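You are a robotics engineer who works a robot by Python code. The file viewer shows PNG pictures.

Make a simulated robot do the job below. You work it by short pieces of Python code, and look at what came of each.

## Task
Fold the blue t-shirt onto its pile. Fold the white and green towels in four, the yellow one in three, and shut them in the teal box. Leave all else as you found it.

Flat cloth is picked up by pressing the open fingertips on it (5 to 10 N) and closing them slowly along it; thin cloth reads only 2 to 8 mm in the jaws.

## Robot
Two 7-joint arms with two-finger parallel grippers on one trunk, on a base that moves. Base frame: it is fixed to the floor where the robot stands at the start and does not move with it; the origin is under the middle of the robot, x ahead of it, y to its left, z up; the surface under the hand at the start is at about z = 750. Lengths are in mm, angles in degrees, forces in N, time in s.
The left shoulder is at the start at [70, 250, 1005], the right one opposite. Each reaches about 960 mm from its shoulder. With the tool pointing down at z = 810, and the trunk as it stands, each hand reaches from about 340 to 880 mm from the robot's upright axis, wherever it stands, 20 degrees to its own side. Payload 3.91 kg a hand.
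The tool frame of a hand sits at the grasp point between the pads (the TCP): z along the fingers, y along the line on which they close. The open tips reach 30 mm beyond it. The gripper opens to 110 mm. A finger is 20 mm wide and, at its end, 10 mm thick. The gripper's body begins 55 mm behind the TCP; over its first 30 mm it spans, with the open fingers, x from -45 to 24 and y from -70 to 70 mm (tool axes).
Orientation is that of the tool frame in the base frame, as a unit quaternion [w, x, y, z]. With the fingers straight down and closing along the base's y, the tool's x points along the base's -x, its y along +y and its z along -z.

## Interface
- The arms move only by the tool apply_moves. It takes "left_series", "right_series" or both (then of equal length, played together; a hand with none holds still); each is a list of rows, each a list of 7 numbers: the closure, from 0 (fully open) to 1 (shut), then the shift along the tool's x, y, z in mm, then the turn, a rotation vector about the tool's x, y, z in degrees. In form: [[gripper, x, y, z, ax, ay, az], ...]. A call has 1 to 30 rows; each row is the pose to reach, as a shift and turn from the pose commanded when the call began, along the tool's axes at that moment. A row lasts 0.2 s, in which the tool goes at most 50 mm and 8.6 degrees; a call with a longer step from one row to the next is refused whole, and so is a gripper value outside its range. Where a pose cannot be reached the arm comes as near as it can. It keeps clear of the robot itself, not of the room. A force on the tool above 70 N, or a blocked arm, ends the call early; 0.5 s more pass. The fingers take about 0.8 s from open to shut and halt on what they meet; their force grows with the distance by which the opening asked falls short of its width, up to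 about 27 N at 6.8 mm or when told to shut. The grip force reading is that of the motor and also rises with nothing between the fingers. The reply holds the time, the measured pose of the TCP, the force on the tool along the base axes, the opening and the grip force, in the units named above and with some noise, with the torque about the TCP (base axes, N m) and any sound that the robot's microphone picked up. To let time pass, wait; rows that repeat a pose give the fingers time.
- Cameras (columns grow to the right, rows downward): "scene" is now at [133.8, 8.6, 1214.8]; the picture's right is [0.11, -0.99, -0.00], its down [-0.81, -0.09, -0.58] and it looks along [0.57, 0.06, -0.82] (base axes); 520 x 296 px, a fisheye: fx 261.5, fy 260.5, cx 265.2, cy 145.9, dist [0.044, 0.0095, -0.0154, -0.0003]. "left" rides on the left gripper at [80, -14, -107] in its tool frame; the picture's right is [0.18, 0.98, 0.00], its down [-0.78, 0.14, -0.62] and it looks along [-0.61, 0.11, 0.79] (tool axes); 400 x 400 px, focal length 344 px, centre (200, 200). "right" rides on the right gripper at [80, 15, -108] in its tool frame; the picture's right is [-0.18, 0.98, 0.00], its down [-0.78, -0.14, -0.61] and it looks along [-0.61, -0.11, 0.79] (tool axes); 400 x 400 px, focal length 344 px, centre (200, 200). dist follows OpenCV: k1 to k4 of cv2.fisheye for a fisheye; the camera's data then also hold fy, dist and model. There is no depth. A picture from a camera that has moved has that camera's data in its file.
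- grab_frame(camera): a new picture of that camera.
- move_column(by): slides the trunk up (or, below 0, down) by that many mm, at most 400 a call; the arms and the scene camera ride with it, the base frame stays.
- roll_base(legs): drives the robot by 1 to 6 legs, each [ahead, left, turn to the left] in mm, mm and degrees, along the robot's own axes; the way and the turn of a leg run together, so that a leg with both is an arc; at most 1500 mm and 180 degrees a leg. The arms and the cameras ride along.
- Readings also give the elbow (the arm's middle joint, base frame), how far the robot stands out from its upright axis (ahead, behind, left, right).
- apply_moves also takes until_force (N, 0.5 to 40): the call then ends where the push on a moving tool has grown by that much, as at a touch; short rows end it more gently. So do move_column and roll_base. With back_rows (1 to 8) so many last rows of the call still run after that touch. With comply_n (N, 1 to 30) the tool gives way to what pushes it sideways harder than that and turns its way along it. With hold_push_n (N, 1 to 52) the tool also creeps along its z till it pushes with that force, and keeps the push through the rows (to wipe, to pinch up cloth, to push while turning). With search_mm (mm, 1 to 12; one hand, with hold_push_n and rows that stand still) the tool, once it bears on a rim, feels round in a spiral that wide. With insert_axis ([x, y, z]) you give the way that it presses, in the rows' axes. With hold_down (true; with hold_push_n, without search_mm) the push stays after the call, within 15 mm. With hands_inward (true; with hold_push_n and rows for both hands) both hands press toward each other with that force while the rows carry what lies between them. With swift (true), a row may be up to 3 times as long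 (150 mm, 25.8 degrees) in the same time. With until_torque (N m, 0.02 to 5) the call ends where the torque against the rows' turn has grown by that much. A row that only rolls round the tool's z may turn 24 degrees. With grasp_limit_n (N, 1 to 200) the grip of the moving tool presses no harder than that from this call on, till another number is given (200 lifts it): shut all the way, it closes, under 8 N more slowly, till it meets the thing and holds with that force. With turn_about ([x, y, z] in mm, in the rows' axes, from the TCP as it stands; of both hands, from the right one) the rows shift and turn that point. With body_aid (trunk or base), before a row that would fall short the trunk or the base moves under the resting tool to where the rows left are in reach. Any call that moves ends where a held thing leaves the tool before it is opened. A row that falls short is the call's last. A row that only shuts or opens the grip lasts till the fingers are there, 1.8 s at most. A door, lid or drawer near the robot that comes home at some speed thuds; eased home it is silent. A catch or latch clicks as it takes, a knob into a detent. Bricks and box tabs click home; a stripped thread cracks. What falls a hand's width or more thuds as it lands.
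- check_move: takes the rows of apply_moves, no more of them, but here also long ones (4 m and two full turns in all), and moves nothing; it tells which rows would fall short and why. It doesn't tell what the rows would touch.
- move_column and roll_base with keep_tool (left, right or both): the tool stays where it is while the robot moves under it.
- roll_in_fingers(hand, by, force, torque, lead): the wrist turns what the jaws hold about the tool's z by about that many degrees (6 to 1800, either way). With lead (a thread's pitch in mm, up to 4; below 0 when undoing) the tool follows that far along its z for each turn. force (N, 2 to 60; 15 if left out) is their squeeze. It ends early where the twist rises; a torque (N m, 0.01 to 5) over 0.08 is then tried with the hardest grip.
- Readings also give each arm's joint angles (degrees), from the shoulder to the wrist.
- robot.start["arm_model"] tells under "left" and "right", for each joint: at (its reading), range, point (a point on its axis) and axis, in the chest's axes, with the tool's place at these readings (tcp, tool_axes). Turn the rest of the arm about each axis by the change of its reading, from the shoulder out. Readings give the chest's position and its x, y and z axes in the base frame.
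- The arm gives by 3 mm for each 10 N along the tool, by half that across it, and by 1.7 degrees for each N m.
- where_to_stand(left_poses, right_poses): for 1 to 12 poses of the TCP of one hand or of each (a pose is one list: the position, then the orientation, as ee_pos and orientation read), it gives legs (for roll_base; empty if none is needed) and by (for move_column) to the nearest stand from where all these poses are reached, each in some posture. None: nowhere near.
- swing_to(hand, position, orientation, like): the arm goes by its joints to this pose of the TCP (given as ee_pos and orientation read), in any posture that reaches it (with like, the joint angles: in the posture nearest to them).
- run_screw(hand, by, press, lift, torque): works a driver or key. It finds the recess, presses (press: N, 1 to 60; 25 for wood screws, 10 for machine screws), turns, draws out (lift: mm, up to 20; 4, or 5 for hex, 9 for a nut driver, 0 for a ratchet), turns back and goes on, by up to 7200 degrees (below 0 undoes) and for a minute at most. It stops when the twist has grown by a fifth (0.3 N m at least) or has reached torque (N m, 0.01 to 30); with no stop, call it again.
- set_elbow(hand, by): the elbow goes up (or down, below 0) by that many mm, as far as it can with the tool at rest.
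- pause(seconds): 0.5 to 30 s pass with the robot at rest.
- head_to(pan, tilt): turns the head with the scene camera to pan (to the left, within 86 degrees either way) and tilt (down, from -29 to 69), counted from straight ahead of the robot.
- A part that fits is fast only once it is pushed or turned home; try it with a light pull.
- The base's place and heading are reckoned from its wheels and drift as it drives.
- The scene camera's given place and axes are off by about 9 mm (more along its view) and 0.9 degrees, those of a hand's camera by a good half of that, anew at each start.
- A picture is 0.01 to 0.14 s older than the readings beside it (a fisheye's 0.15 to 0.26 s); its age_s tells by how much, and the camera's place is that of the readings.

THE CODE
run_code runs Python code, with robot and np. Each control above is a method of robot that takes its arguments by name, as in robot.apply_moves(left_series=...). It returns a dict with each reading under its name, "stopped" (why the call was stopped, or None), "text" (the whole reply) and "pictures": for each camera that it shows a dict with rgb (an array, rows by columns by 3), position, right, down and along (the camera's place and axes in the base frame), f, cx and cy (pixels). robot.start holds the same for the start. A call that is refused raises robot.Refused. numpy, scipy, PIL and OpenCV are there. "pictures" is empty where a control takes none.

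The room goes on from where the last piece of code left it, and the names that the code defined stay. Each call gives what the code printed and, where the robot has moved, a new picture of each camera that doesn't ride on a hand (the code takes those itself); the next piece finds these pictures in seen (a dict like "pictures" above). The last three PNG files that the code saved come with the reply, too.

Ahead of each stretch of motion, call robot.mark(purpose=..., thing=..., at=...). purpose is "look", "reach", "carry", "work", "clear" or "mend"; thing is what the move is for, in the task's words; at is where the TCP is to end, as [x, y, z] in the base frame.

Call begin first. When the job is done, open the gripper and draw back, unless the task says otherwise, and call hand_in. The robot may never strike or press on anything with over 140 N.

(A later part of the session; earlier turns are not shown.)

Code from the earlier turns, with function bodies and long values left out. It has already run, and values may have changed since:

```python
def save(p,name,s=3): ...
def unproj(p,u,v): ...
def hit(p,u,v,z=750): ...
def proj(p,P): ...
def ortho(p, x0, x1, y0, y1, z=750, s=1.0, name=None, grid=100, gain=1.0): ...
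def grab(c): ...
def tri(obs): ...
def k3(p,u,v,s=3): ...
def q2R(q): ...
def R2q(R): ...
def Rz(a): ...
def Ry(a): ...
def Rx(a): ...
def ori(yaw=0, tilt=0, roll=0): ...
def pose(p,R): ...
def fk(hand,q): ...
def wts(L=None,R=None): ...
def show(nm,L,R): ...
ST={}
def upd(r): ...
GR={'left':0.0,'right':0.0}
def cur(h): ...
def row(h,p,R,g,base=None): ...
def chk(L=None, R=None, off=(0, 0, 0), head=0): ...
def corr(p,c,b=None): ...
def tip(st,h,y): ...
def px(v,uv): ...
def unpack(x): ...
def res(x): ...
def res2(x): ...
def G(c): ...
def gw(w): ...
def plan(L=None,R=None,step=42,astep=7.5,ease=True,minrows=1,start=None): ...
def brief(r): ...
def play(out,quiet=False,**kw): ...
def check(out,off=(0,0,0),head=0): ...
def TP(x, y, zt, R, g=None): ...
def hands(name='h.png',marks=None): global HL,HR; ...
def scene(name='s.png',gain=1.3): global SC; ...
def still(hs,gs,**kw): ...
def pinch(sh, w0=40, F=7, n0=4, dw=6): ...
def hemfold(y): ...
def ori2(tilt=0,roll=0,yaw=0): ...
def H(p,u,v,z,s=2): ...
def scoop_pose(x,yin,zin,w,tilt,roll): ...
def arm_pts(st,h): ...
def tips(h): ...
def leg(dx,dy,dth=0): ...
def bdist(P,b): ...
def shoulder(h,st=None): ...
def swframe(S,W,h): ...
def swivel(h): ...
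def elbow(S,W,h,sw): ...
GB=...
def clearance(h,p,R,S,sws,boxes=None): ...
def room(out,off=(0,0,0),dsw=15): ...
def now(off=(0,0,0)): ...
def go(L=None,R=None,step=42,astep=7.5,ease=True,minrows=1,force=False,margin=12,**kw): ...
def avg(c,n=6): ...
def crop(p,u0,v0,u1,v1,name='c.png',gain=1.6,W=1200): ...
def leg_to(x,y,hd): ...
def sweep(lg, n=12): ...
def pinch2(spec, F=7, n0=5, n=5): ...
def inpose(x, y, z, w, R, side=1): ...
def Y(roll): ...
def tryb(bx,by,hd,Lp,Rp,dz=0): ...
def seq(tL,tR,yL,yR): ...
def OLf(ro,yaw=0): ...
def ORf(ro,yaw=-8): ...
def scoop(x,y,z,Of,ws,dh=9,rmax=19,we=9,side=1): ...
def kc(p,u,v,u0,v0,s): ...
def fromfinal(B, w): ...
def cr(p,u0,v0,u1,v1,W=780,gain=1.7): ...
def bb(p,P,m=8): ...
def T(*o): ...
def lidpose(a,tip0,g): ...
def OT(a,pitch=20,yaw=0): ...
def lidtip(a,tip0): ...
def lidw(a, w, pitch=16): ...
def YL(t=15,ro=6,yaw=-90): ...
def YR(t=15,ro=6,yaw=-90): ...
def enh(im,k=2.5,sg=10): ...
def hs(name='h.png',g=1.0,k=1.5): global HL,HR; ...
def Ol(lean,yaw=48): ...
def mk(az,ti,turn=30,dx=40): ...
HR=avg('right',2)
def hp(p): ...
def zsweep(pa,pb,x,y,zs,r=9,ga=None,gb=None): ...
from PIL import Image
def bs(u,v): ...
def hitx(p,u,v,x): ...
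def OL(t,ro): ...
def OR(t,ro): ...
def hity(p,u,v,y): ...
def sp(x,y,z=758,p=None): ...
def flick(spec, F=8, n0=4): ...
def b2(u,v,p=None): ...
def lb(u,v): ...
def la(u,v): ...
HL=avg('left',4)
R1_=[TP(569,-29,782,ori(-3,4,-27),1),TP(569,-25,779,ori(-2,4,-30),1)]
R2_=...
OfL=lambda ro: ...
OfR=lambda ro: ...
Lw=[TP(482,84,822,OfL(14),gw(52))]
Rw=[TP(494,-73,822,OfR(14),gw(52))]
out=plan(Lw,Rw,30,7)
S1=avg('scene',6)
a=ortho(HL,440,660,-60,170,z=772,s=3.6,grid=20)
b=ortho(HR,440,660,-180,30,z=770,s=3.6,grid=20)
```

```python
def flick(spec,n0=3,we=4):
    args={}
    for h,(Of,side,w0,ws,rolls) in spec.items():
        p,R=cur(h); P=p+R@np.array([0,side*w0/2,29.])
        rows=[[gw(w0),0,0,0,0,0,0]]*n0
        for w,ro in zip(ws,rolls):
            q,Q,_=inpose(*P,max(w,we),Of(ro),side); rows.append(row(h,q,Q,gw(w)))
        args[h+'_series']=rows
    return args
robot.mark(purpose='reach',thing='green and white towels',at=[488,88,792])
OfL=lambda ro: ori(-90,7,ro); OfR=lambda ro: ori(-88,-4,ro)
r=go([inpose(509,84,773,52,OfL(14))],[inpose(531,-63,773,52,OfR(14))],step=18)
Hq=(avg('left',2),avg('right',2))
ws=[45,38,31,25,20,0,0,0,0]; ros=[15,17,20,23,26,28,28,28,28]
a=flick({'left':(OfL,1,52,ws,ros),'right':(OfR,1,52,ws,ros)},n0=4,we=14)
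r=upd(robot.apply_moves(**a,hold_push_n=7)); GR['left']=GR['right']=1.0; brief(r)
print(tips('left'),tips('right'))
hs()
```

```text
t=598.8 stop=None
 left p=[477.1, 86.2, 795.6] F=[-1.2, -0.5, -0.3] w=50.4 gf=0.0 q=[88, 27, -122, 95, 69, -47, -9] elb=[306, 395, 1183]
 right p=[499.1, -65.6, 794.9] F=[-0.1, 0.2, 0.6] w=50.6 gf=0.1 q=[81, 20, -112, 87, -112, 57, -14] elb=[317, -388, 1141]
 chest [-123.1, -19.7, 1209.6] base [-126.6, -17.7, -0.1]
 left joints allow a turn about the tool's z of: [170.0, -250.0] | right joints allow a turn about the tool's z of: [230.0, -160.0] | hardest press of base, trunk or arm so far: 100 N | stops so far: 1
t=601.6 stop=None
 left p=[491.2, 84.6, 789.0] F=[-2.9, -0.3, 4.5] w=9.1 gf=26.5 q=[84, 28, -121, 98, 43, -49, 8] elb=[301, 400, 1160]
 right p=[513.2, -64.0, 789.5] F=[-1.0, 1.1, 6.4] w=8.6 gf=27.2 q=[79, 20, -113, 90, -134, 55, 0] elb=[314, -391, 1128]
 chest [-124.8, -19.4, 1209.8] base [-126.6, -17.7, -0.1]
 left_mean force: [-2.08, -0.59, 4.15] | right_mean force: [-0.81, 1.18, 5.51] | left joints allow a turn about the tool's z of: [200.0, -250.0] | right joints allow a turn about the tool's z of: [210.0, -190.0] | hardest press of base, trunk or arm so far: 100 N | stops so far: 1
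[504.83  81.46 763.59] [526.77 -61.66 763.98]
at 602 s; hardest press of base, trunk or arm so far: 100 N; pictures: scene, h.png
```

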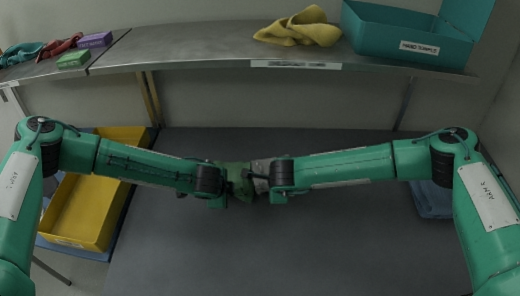

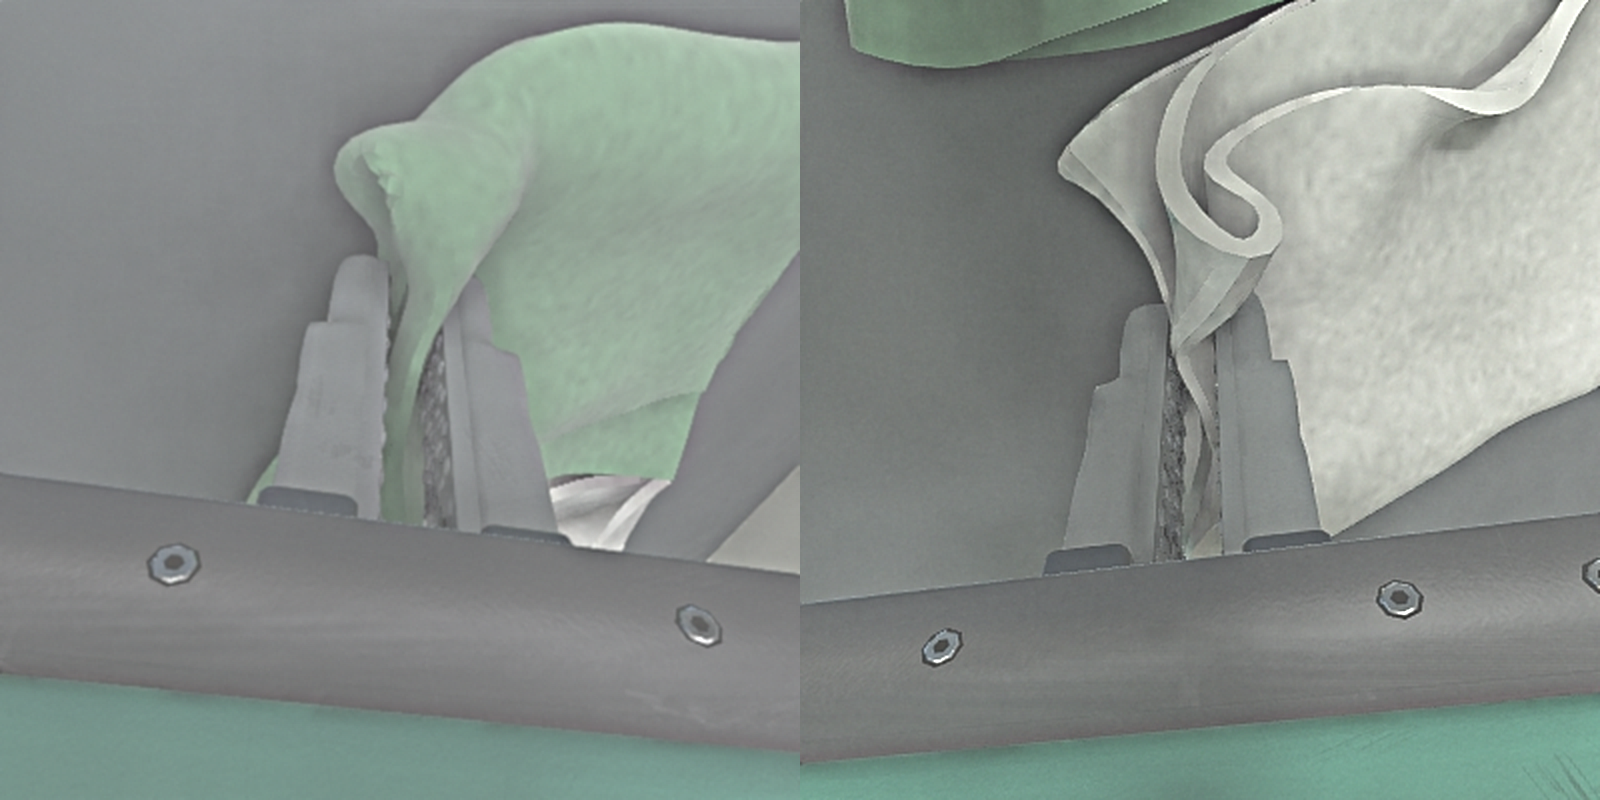

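```python
robot.mark(purpose='carry',thing='green and white towels',at=[478,85,835])
r=go([TP(492,81.5,812,OfL(27),1)],[TP(514,-61.5,808,OfR(27),1)],step=16)
hs(); S1=avg('scene',6)
Image.fromarray(enh(cr(S1,190,130,340,230,1400,1.9),1.5)).save('b.png')
```

```text
t=603.4 stop=None
 left p=[479.7, 85.0, 836.6] F=[-1.5, -0.5, -0.4] w=8.9 gf=27.1 q=[89, 30, -120, 104, 48, -52, 7] elb=[297, 413, 1193]
 right p=[501.6, -63.8, 831.8] F=[0.0, 0.5, 0.3] w=8.4 gf=27.4 q=[82, 22, -112, 95, -130, 59, 0] elb=[314, -403, 1154]
 chest [-123.2, -19.3, 1211.2] base [-126.6, -17.7, -0.1]
 left joints allow a turn about the tool's z of: [200.0, -250.0] | right joints allow a turn about the tool's z of: [210.0, -190.0] | hardest press of base, trunk or arm so far: 100 N | stops so far: 1
at 604 s; hardest press of base, trunk or arm so far: 100 N; pictures: scene, h.png, b.png
```

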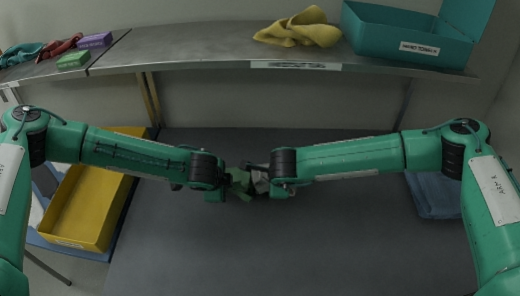

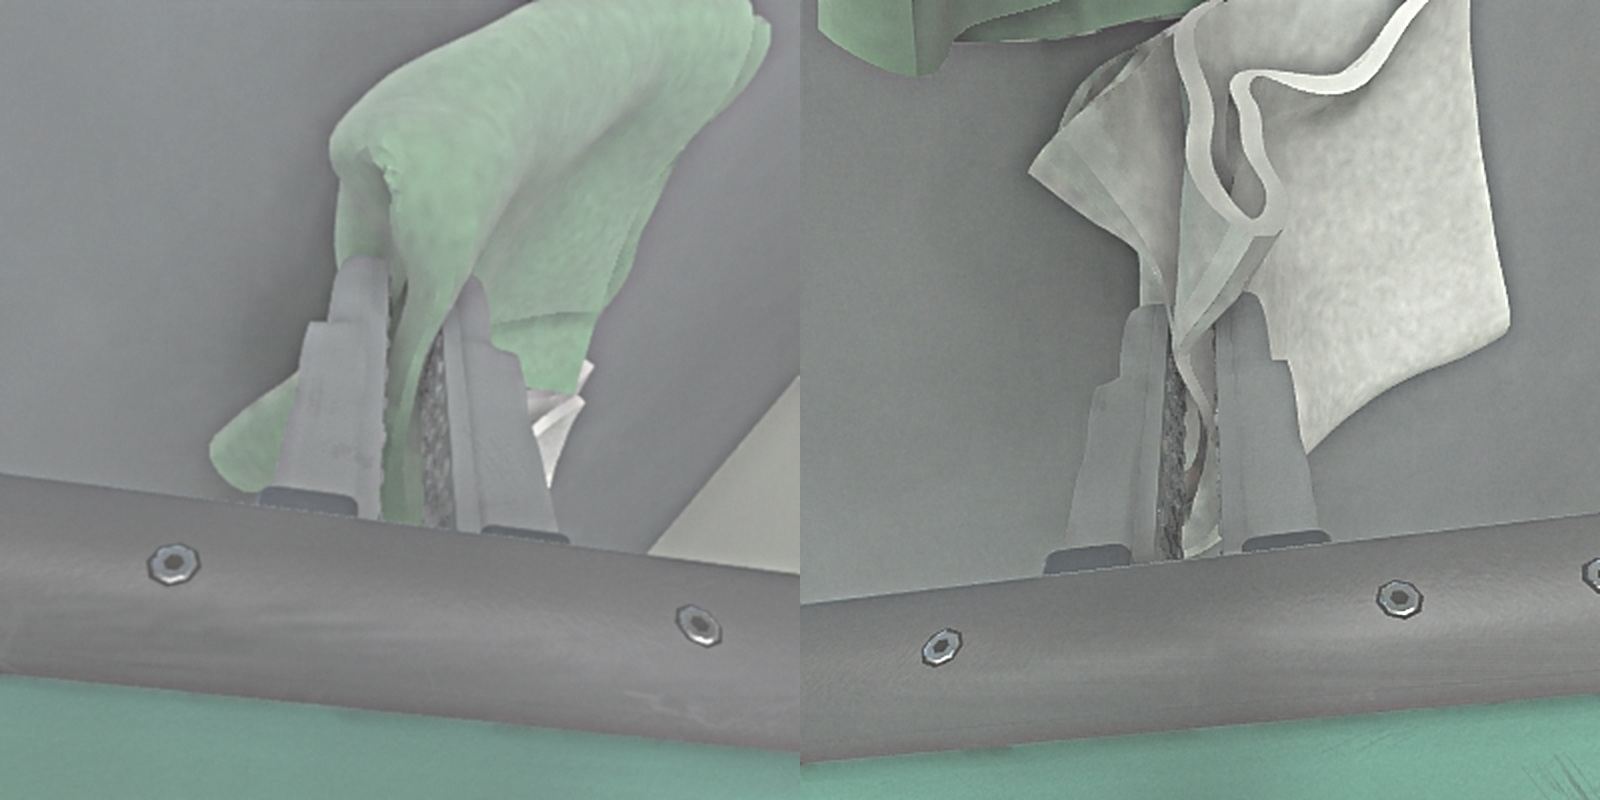

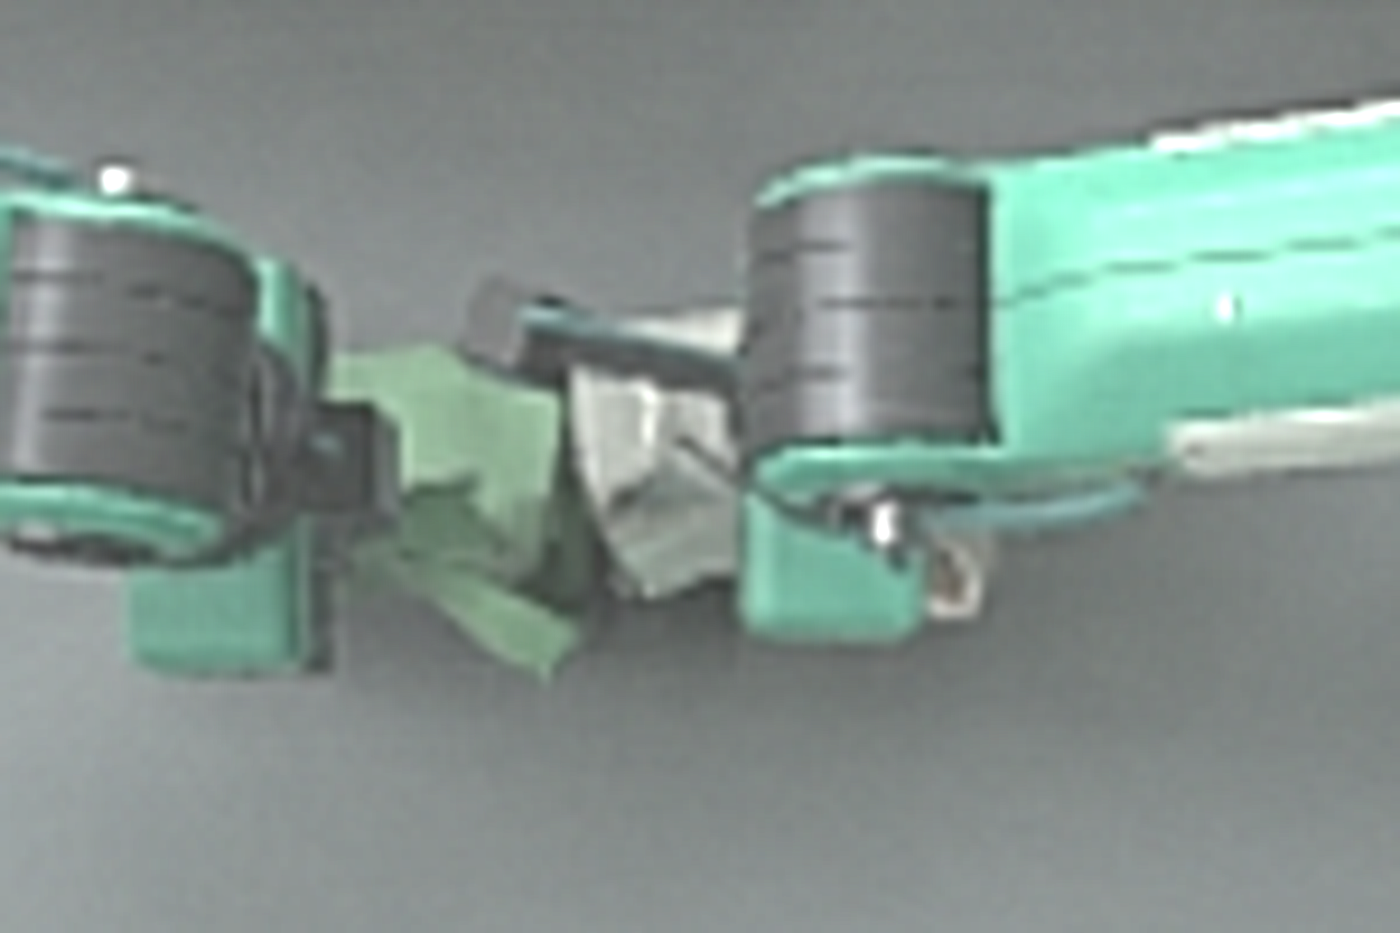

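```python
robot.mark(purpose='carry',thing='green and white towels',at=[418,85,1100])
Lw=[TP(465,81.5,890,OfL(25),1),TP(440,81.5,980,OfL(22),1),TP(428,81.5,1080,OfL(22),1)]
Rw=[TP(478,-61.5,877,ori(-89,-4,25),1),TP(442,-61.5,960,ori(-90,-4,22),1),TP(428,-61.5,1060,ori(-90,-4,22),1)]
out=plan(Lw,Rw,30,7); print(check(out),room(out))
r=go(Lw,Rw,step=30)
hs(); S1=avg('scene',6)
Image.fromarray(enh(cr(S1,170,90,360,240,1400,1.9),1.5)).save('b.png')
BO=np.array([582.,-400.,0]); BR_=Rz(-3.6)
def BP(u,v,z,tilt,roll,g=1): 
    p=BO+BR_@np.array([u,v,z]); return TP(*p,ori(-93.6,tilt,roll),g)
b0=ST['robot x, y, heading']
Lp=[BP(0,78,1475,7,30),BP(110,78,1465,7,35),BP(130,78,1345,7,32),BP(47,78,1222,7,8)]
Rp=[BP(0,-65,1455,-4,30),BP(110,-65,1445,-4,35),BP(140,-65,1335,-4,32),BP(69,-65,1222,-4,8)]
for B in[(-60,-140,-15),(-40,-130,-15),(-60,-140,-20),(-66,-146,-10)]:
    for dz in(240,285):
        print(B,dz,tryb(*B,[w[:2] for w in Lp],[w[:2] for w in Rp],dz)[:200])
```

```text
every row is in reach {'left': (78, 'hand/shelf', 8), 'right': (80, 'hand/shelf', 10)}
t=606.2 stop=None
 left p=[416.8, 84.4, 1106.6] F=[-1.4, -0.7, -0.6] w=8.9 gf=26.4 q=[115, 37, -107, 119, 85, -69, -5] elb=[243, 457, 1347]
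 right p=[417.6, -64.1, 1087.8] F=[-0.1, 0.6, 0.0] w=8.4 gf=27.1 q=[105, 28, -98, 115, -101, 79, 0] elb=[291, -442, 1300]
 chest [-124.2, -19.4, 1210.4] base [-126.6, -17.7, -0.1]
 left joints allow a turn about the tool's z of: [160.0, -180.0] | right joints allow a turn about the tool's z of: [190.0, -170.0] | hardest press of base, trunk or arm so far: 100 N | stops so far: 1
(-60, -140, -15) 240 every row is in reach
(-60, -140, -15) 285 every row is in reach
(-40, -130, -15) 240 every row is in reach
(-40, -130, -15) 285 every row is in reach
(-60, -140, -20) 240 every row is in reach
(-60, -140, -20) 285 every row is in reach
(-66, -146, -10) 240 every row is in reach
(-66, -146, -10) 285 every row is in reach
at 607 s; hardest press of base, trunk or arm so far: 100 N; pictures: scene, h.png, b.png
```

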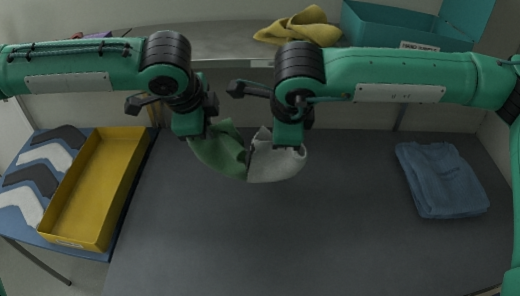

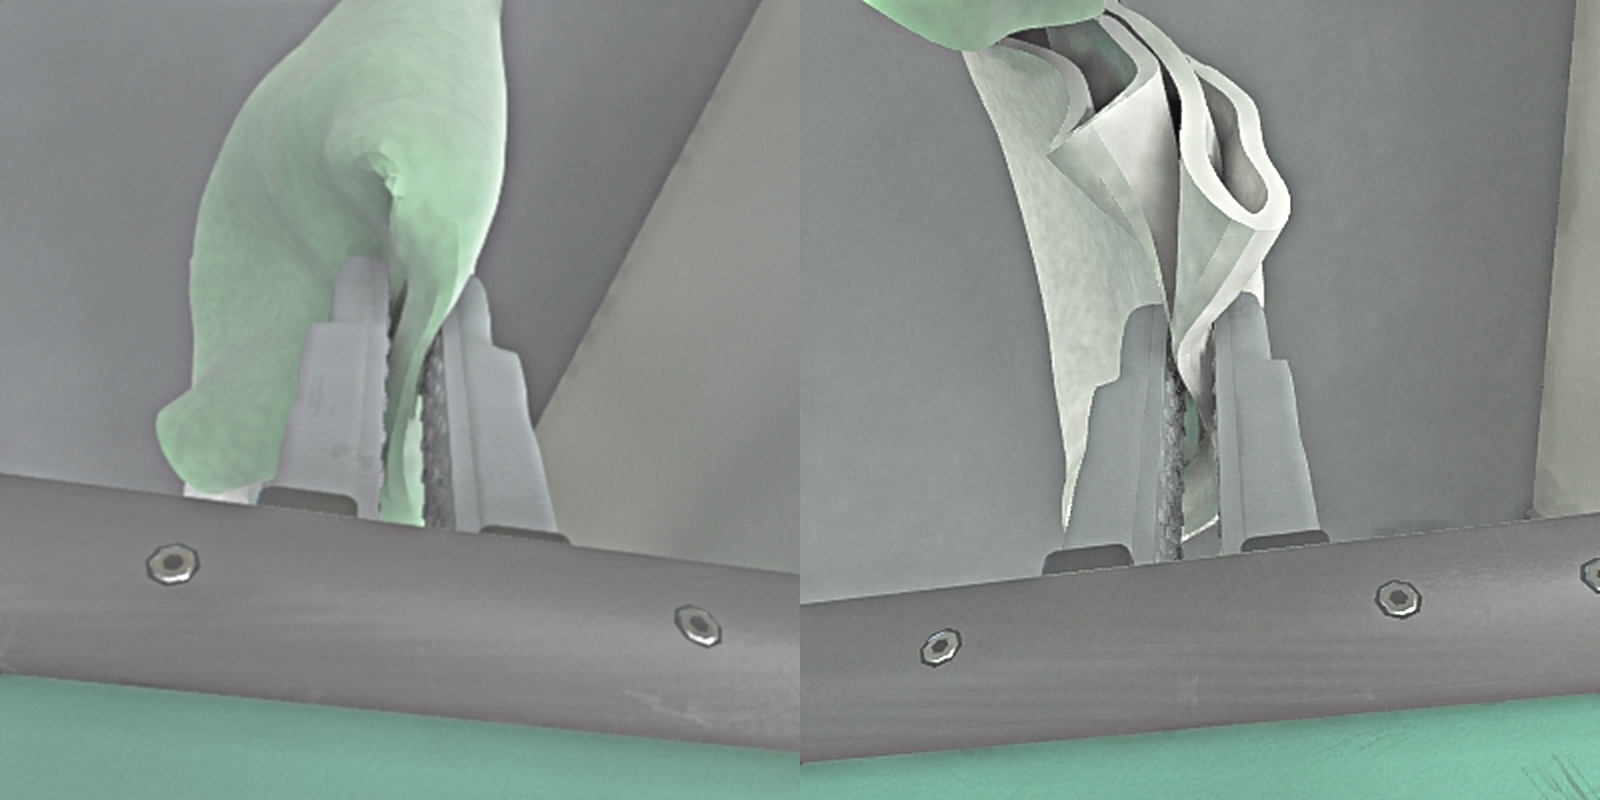

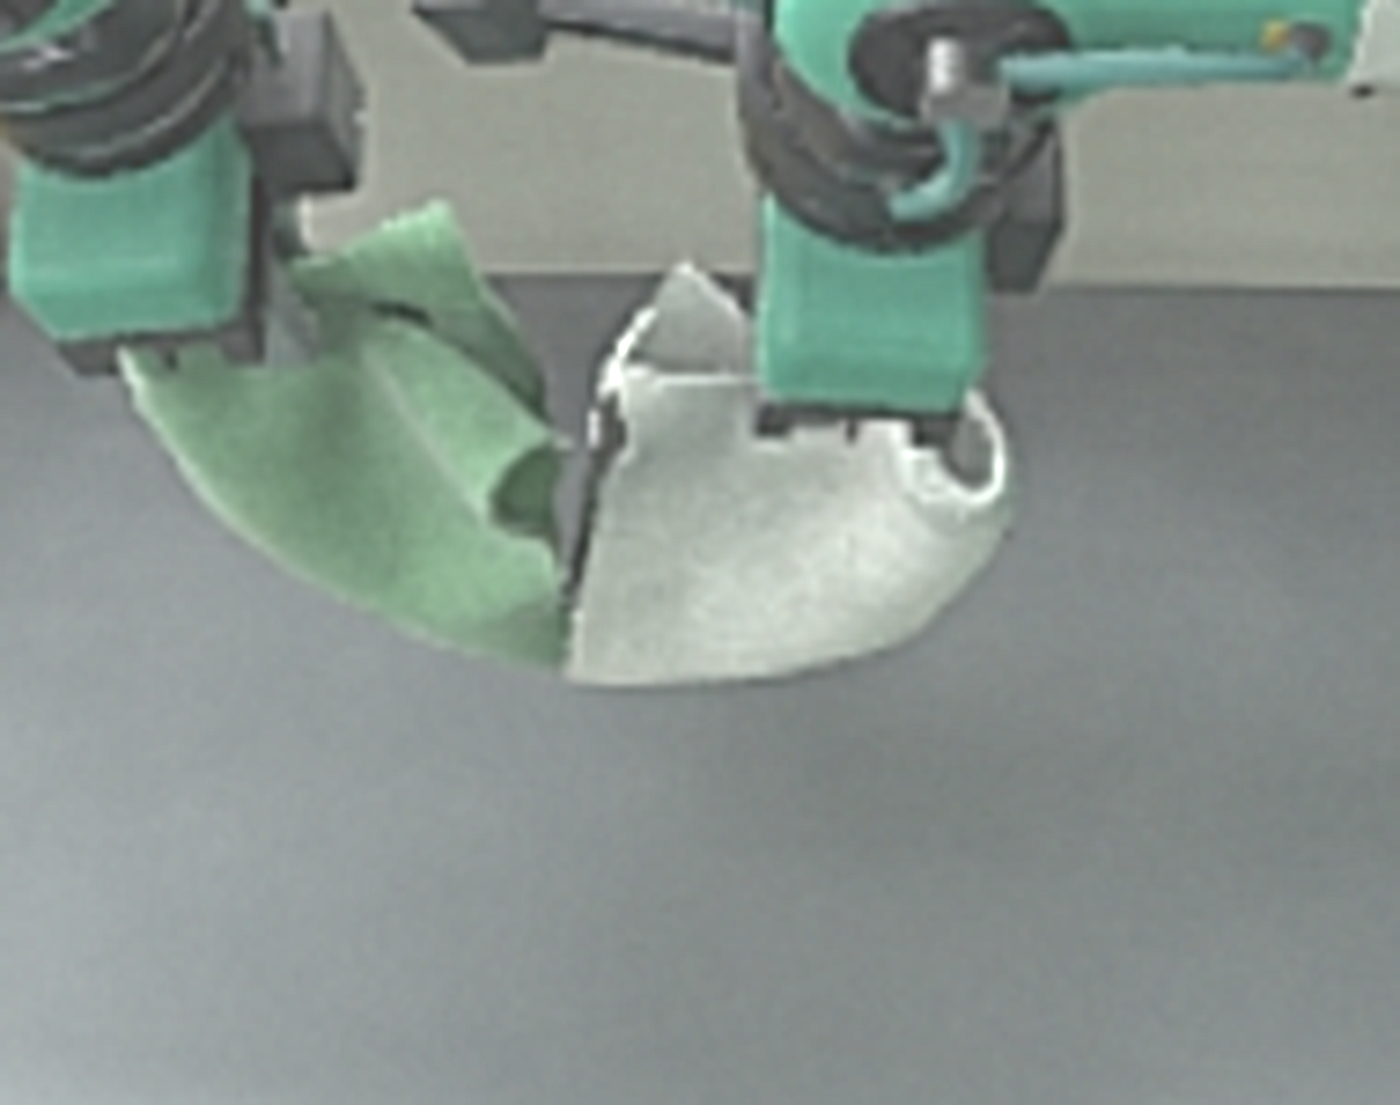

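```python
k3_=1400/190
for x in(390,410,430): print(hitx(S1,170+565/k3_,90+680/k3_,x).round())
robot.mark(purpose='carry',thing='green and white towels',at=[415,85,1500])
r=go([TP(428,81.5,1190,OfL(28),1)],[TP(428,-61.5,1170,ori(-90,-4,28),1)],step=35,quiet=True)
r=upd(robot.move_column(by=280)); brief(r)
lg=leg_to(-55,-138,-15); print(lg,sweep(lg))
S1=avg('scene',6); save({'rgb':np.clip(S1['rgb']*1.4,0,255)},'s.png')
```

```text
[390.   9. 973.]
[410.  11. 948.]
[430.  13. 922.]
t=613.0 stop=None
 left p=[415.4, 84.2, 1494.1] F=[-1.0, -1.1, -0.5] w=8.9 gf=27.7 q=[125, 38, -102, 118, 92, -75, -8] elb=[214, 459, 1674]
 right p=[416.4, -63.7, 1474.1] F=[0.1, 0.4, 0.0] w=8.4 gf=27.1 q=[114, 28, -92, 114, -95, 84, -3] elb=[272, -443, 1635]
 chest [-122.6, -19.2, 1490.3] base [-126.6, -17.7, -0.1]
 hardest press of base, trunk or arm so far: 100 N | stops so far: 1
[87.03067888964964, -110.15959813908421, -14.9] ({'left': (286, 'hand/box'), 'right': (183, 'hand/lid')}, 319)
at 617 s; hardest press of base, trunk or arm so far: 100 N; pictures: scene, s.png
```

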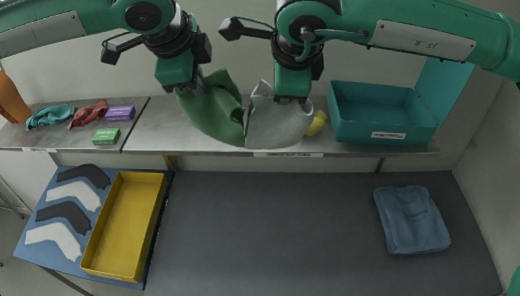

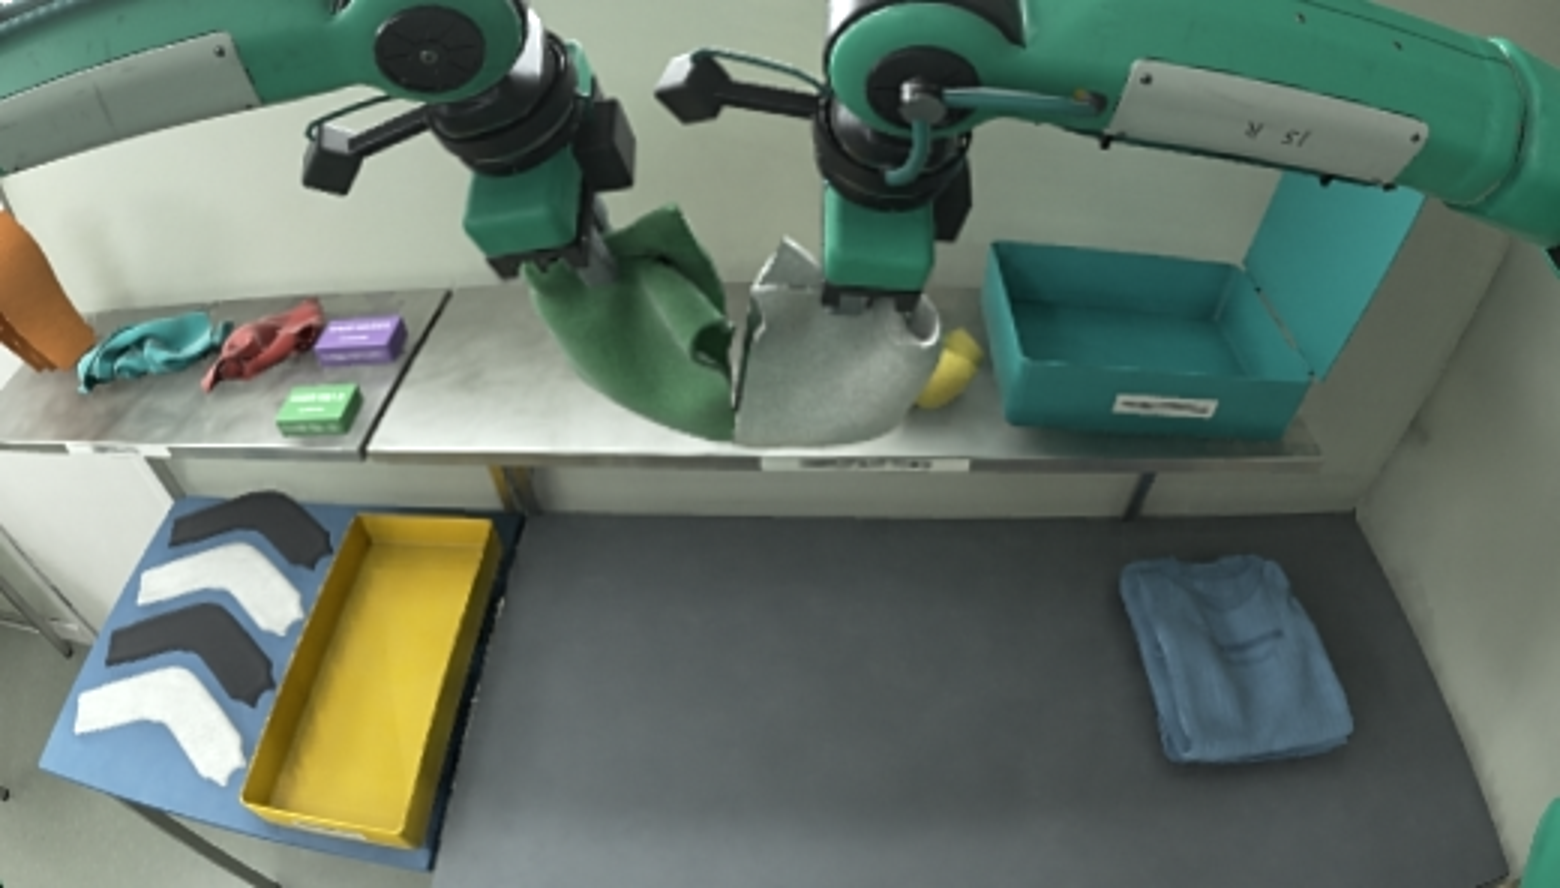

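```python
Sa=S1
for nm,(u,v) in dict(BL=(992,241),BR=(1240,266),FR=(1315,378),FL=(1022,364)).items(): print(nm,hit(Sa,u/3-.5,v/3-.5,1282).round())
for nm,(u,v) in dict(fBL=(1008,303),fBR=(1215,322),oFL=(1010,425),oFR=(1282,438)).items(): print(nm,hit(Sa,u/3-.5,v/3-.5,1194).round())
robot.mark(purpose='carry',thing='green and white towels',at=[495,-180,1494])
r=upd(robot.roll_base(legs=[lg])); brief(r)
S1=avg('scene',6); save({'rgb':np.clip(S1['rgb']*1.4,0,255)},'s.png')
hs()
```

```text
BL [ 805. -255. 1282.]
BR [ 786. -569. 1282.]
FR [ 572. -559. 1282.]
FL [ 578. -238. 1282.]
fBL [ 810. -290. 1194.]
fBR [ 790. -567. 1194.]
oFL [ 591. -246. 1194.]
oFR [ 576. -561. 1194.]
t=618.7 stop=None
 left p=[493.3, -181.9, 1495.5] F=[-1.8, -0.6, -0.6] w=8.6 gf=27.3 q=[125, 38, -102, 118, 92, -75, -8] elb=[396, 234, 1675]
 right p=[455.5, -326.3, 1474.4] F=[0.4, 0.7, -0.4] w=8.4 gf=26.7 q=[114, 29, -92, 114, -95, 84, -2] elb=[219, -655, 1636]
 chest [-52.6, -144.7, 1490.2] base [-55.2, -139.8, -14.7]
 hardest press of base, trunk or arm so far: 100 N | stops so far: 1
at 620 s; hardest press of base, trunk or arm so far: 100 N; pictures: scene, s.png, h.png
```

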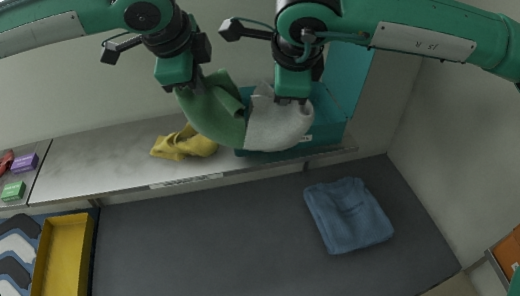

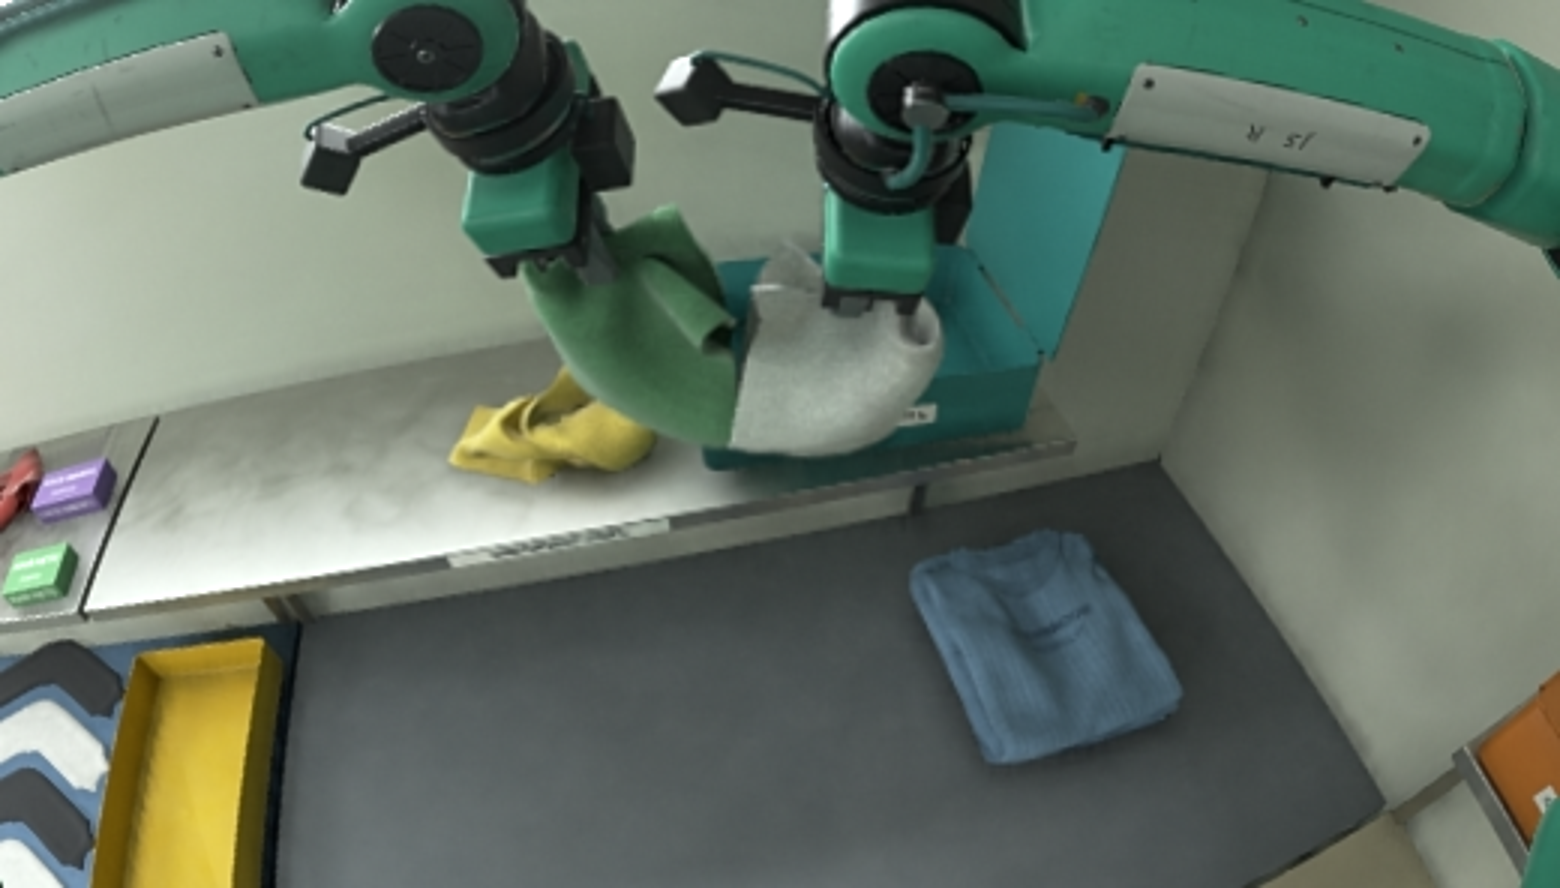

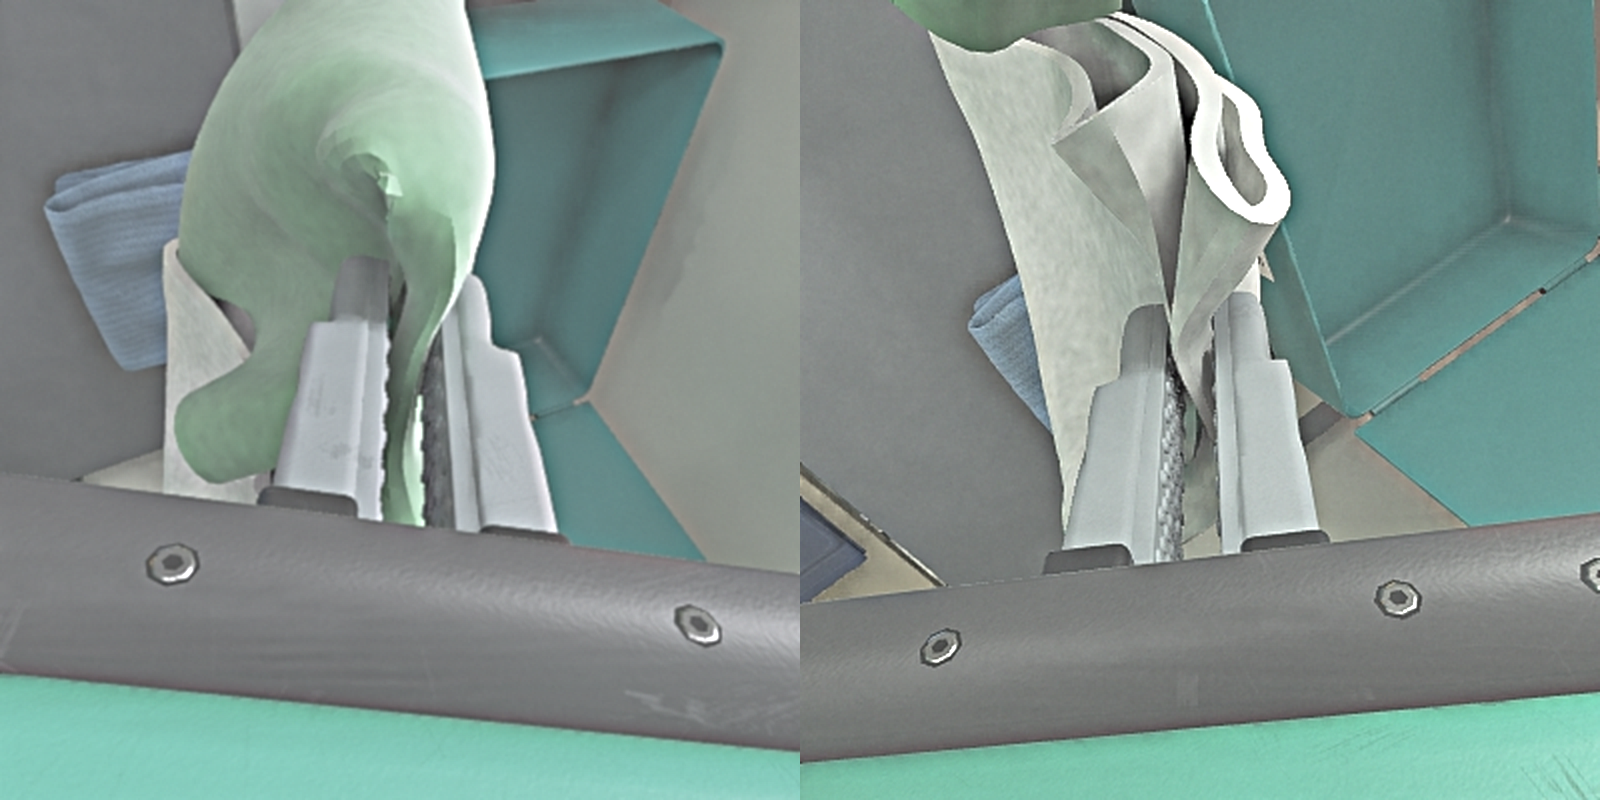

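```python
print('FR',T((S1,1040/3,363/3),(HR,(1346-800)/2,416/2)))
print('BR',T((S1,970/3,251/3),(HL,590/2,396/2),(HR,(1599-800)/2,246/2)))
print('fBR',T((HL,537/2,340/2),(HR,(1507-800)/2,220/2)))
print('BL',hit(HL,722/2-.5,42/2-.5,1282), 'oFL',hit(S1,706/3-.5,468/3-.5,1192),'oFR',hit(S1,1026/3-.5,428/3-.5,1192))
print('FR',hit(HR,(1346-800)/2-.5,416/2-.5,1282),hit(S1,1040/3-.5,363/3-.5,1282),'near rim',hit(HR,(1205-800)/2-.5,0,1282))
a=ortho(HL,540,840,-620,-200,z=1282,s=1.9,grid=50); b=ortho(HR,540,840,-620,-200,z=1282,s=1.9,grid=50)
Image.fromarray(np.hstack([a,b])).save('a.png')
```

```text
FR (array([ 561.1, -545.9, 1287. ]), [0.5, 0.5])
BR (array([ 790.5, -582.6, 1275.2]), [6.3, 5.5, 2.7])
fBR (array([ 769.5, -558.7, 1217.6]), [1.0, 1.0])
BL [ 798.12 -263.32 1282.  ] oFL [ 597.53 -242.46 1192.  ] oFR [ 573.58 -560.15 1192.  ]
FR [ 562.94 -550.44 1282.  ] [ 567.11 -550.67 1282.  ] near rim [ 580.01 -302.14 1282.  ]
at 620 s; hardest press of base, trunk or arm so far: 100 N; pictures: a.png
```

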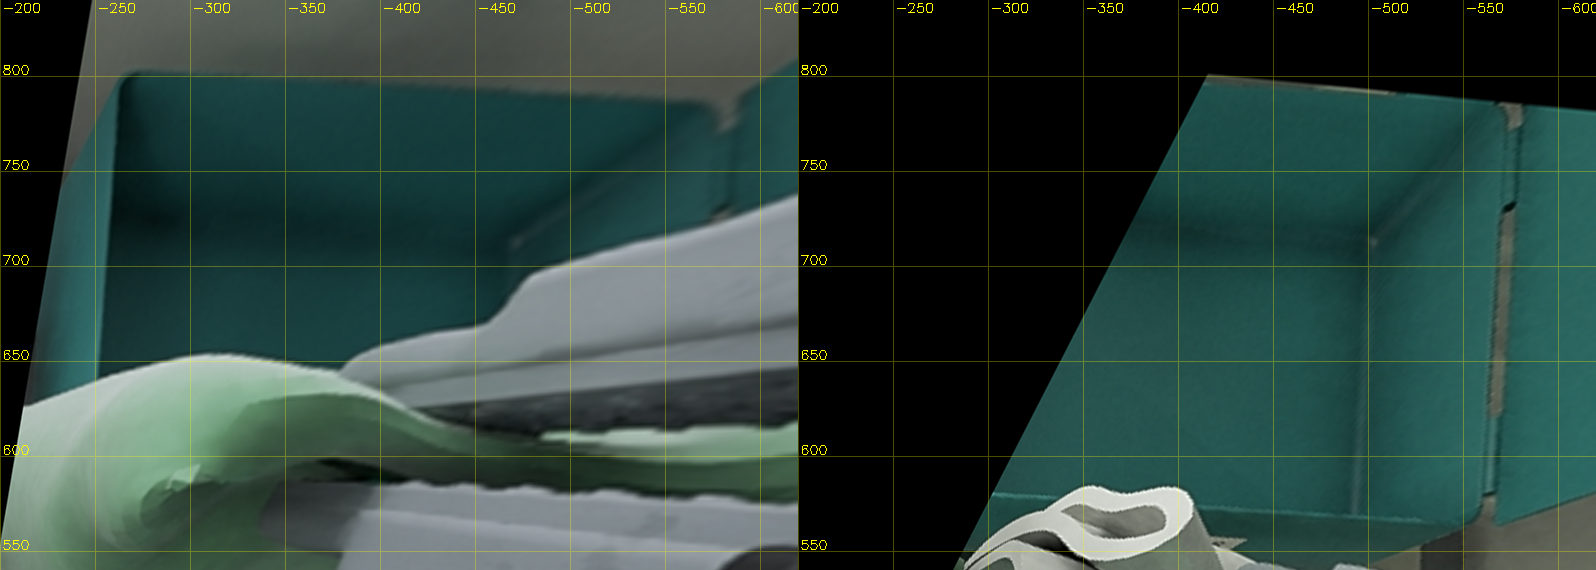

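```python
P=T((S1,733/3,447/3),(HR,(932-800)/2,32/2)); print(P)
P2=T((S1,733/3,447/3),(HL,175/2,240/2)); print(P2)
P3=T((S1,942/3,345/3),(HR,(1063-800)/2,525/2)); print(P3)
Q=Rz(14.7)
for p in(P[0],P2[0],P3[0]): print((Q@(p-tips('right'))).round())
print(tips('left'),tips('right'))
Image.fromarray(enh(cr(S1,160,50,340,170,1500,1.6),2)).save('b.png')
```

```text
(array([ 469.5, -252.3, 1339.6]), [3.5, 3.5])
(array([ 471. , -249.8, 1339.4]), [1.1, 1.1])
(array([ 416.1, -360. , 1441.1]), [5.8, 5.8])
[ -19.   73. -109.]
[ -18.   76. -109.]
[-43. -44.  -8.]
[ 505.66 -188.44 1470.09] [ 469.09 -327.94 1448.84]
at 620 s; hardest press of base, trunk or arm so far: 100 N; pictures: b.png
```

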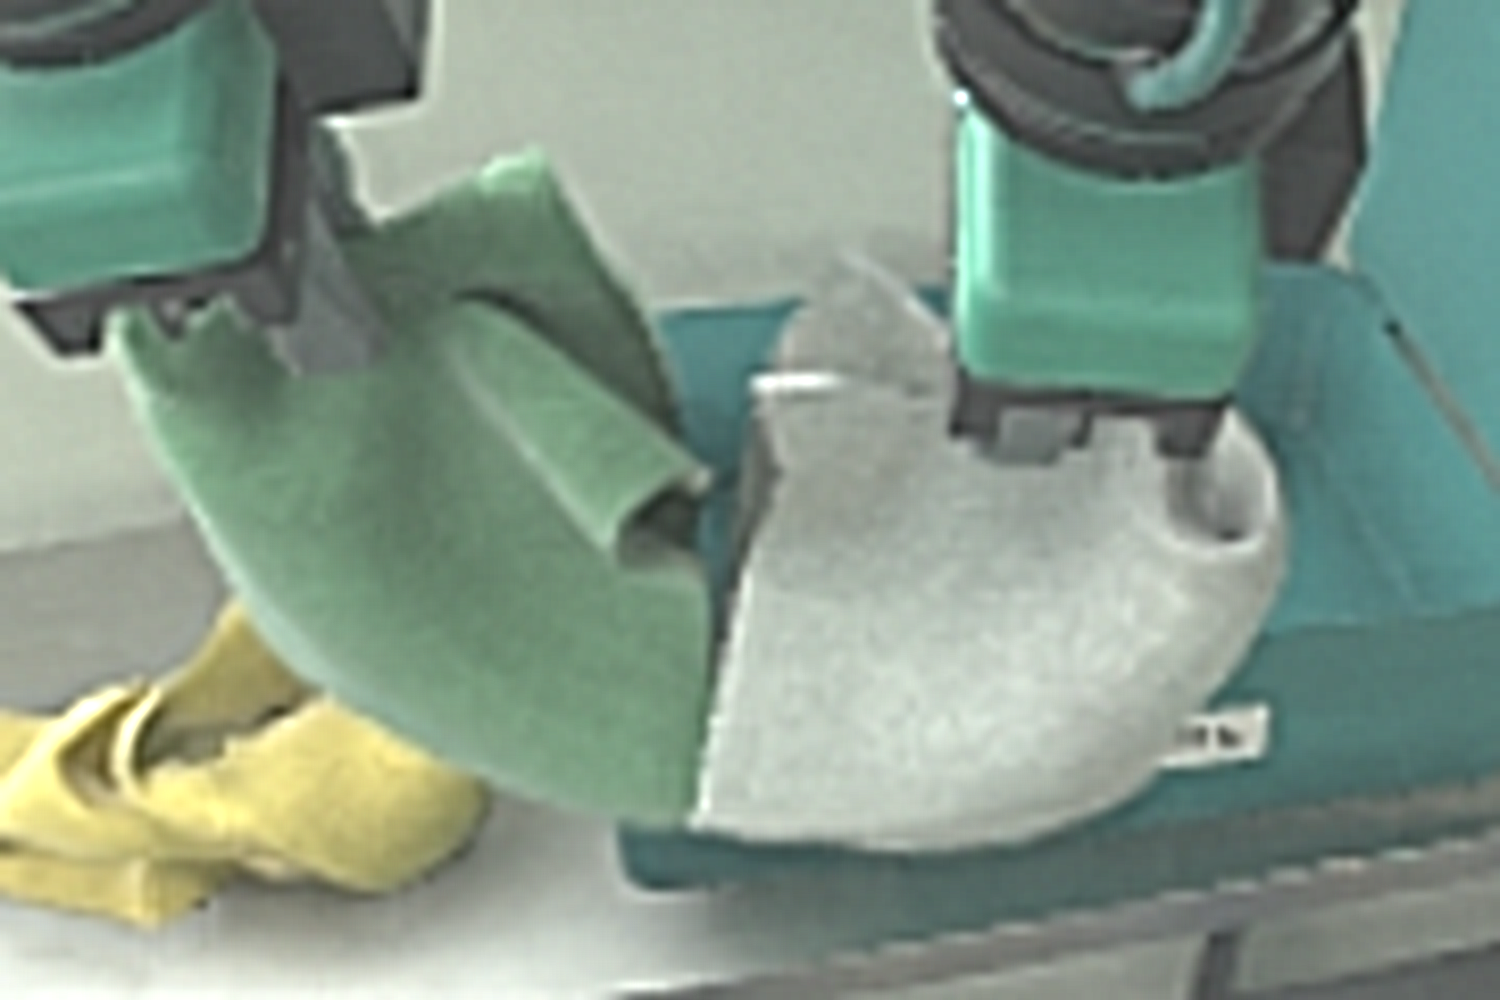

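```python
BO=np.array([574.,-402.5,0])
robot.mark(purpose='carry',thing='green and white towels',at=[728,-336,1405])
Lw=[BP(40,90,1470,7,30),BP(150,75,1455,7,32),BP(163,74,1378,7,32)]
Rw=[BP(30,-49,1450,-4,30),BP(150,-63,1435,-4,32),BP(163,-63,1358,-4,32)]
out=plan(Lw,Rw,32,7); print(check(out),room(out),len(out['left']))
L3=[BP(148,74,1328,7,29),BP(98,74,1272,7,23),BP(46,74,1226,7,8)]; R3=[BP(152,-63,1312,-4,29),BP(110,-63,1266,-4,23),BP(66,-63,1228,-4,8)]
o2=plan(Lw+L3,Rw+R3,32,7); print(check(o2),room(o2))
r=go(Lw,Rw,step=32)
hs(); S1=avg('scene',6)
Image.fromarray(enh(cr(S1,170,30,380,170,1500,1.6),1.5)).save('b.png')
```

```text
every row is in reach {'left': (80, 'hand/wall', 11), 'right': (-17, 'fore/lid', 11)} 13
every row is in reach {'left': (20, 'hand/box', 18), 'right': (-18, 'fore/lid', 12)}
Traceback (most recent call last):
  File "code210", line 9, in <module>
    r=go(Lw,Rw,step=32)
  File "code49", line 35, in go
    if min(v[0] for v in rm.values())<margin: raise RuntimeError('room '+str(rm))
                                              ^^^^^^^^^^^^^^^^^^^^^^^^^^^^^^^^^^^
RuntimeError: room {'left': (80, 'hand/wall', 11), 'right': (-17, 'fore/lid', 11)}
at 620 s; hardest press of base, trunk or arm so far: 100 N; pictures: scene
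```

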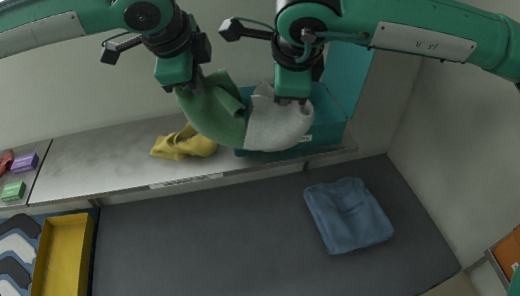

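```python
def hitu(p,u,v,U):
    d=np.asarray(unproj(p,u-.5,v-.5)).reshape(3); o=np.asarray(p['position']); n=BR_[:,0]; return o+d*(U+n@BO-n@o)/(n@d)
for u,v in[(1055,355),(1090,240),(1122,150)]: print('near',hitu(S1,u/3,v/3,0).round())
for u,v in[(968,245),(990,130)]: print('far',hitu(S1,u/3,v/3,218).round())
for u,v in[(1357,432),(1468,525)]: print('R',hitu(HR,(u-800)/2,v/2,0).round())
for u,v in[(588,402),(706,558)]: print('L far',hitu(HL,u/2,v/2,218).round())
print(swivel('right'),swivel('left'),shoulder('right'))
for e in o2['right'][::2]:
    W=e[0]-e[1][:,2]*190; print(W.round(),elbow(shoulder('right'),W,'right',swivel('right')).round())
```

```text
near [ 564. -563. 1292.]
near [ 564. -567. 1412.]
near [ 563. -577. 1494.]
far [ 782. -575. 1282.]
far [ 781. -581. 1420.]
R [ 564. -564. 1286.]
R [ 563. -576. 1379.]
L far [ 781. -578. 1289.]
L far [ 781. -588. 1455.]
12.266132698501027 17.765726298555833 [ -53.06 -403.36 1490.26]
[ 376. -335. 1642.] [ 211. -667. 1636.]
[ 416. -397. 1641.] [ 188. -689. 1633.]
[ 463. -443. 1640.] [ 188. -692. 1627.]
[ 519. -467. 1637.] [ 212. -674. 1619.]
[ 589. -479. 1627.] [ 253. -635. 1604.]
[ 612. -481. 1591.] [ 270. -622. 1582.]
[ 617. -482. 1523.] [ 276. -624. 1547.]
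[ 606. -481. 1483.] [ 272. -635. 1528.]
[ 598. -482. 1458.] [ 268. -641. 1516.]
[ 605. -483. 1444.] [ 273. -635. 1508.]
at 620 s; hardest press of base, trunk or arm so far: 100 N; pictures: none, as the robot has not moved
```

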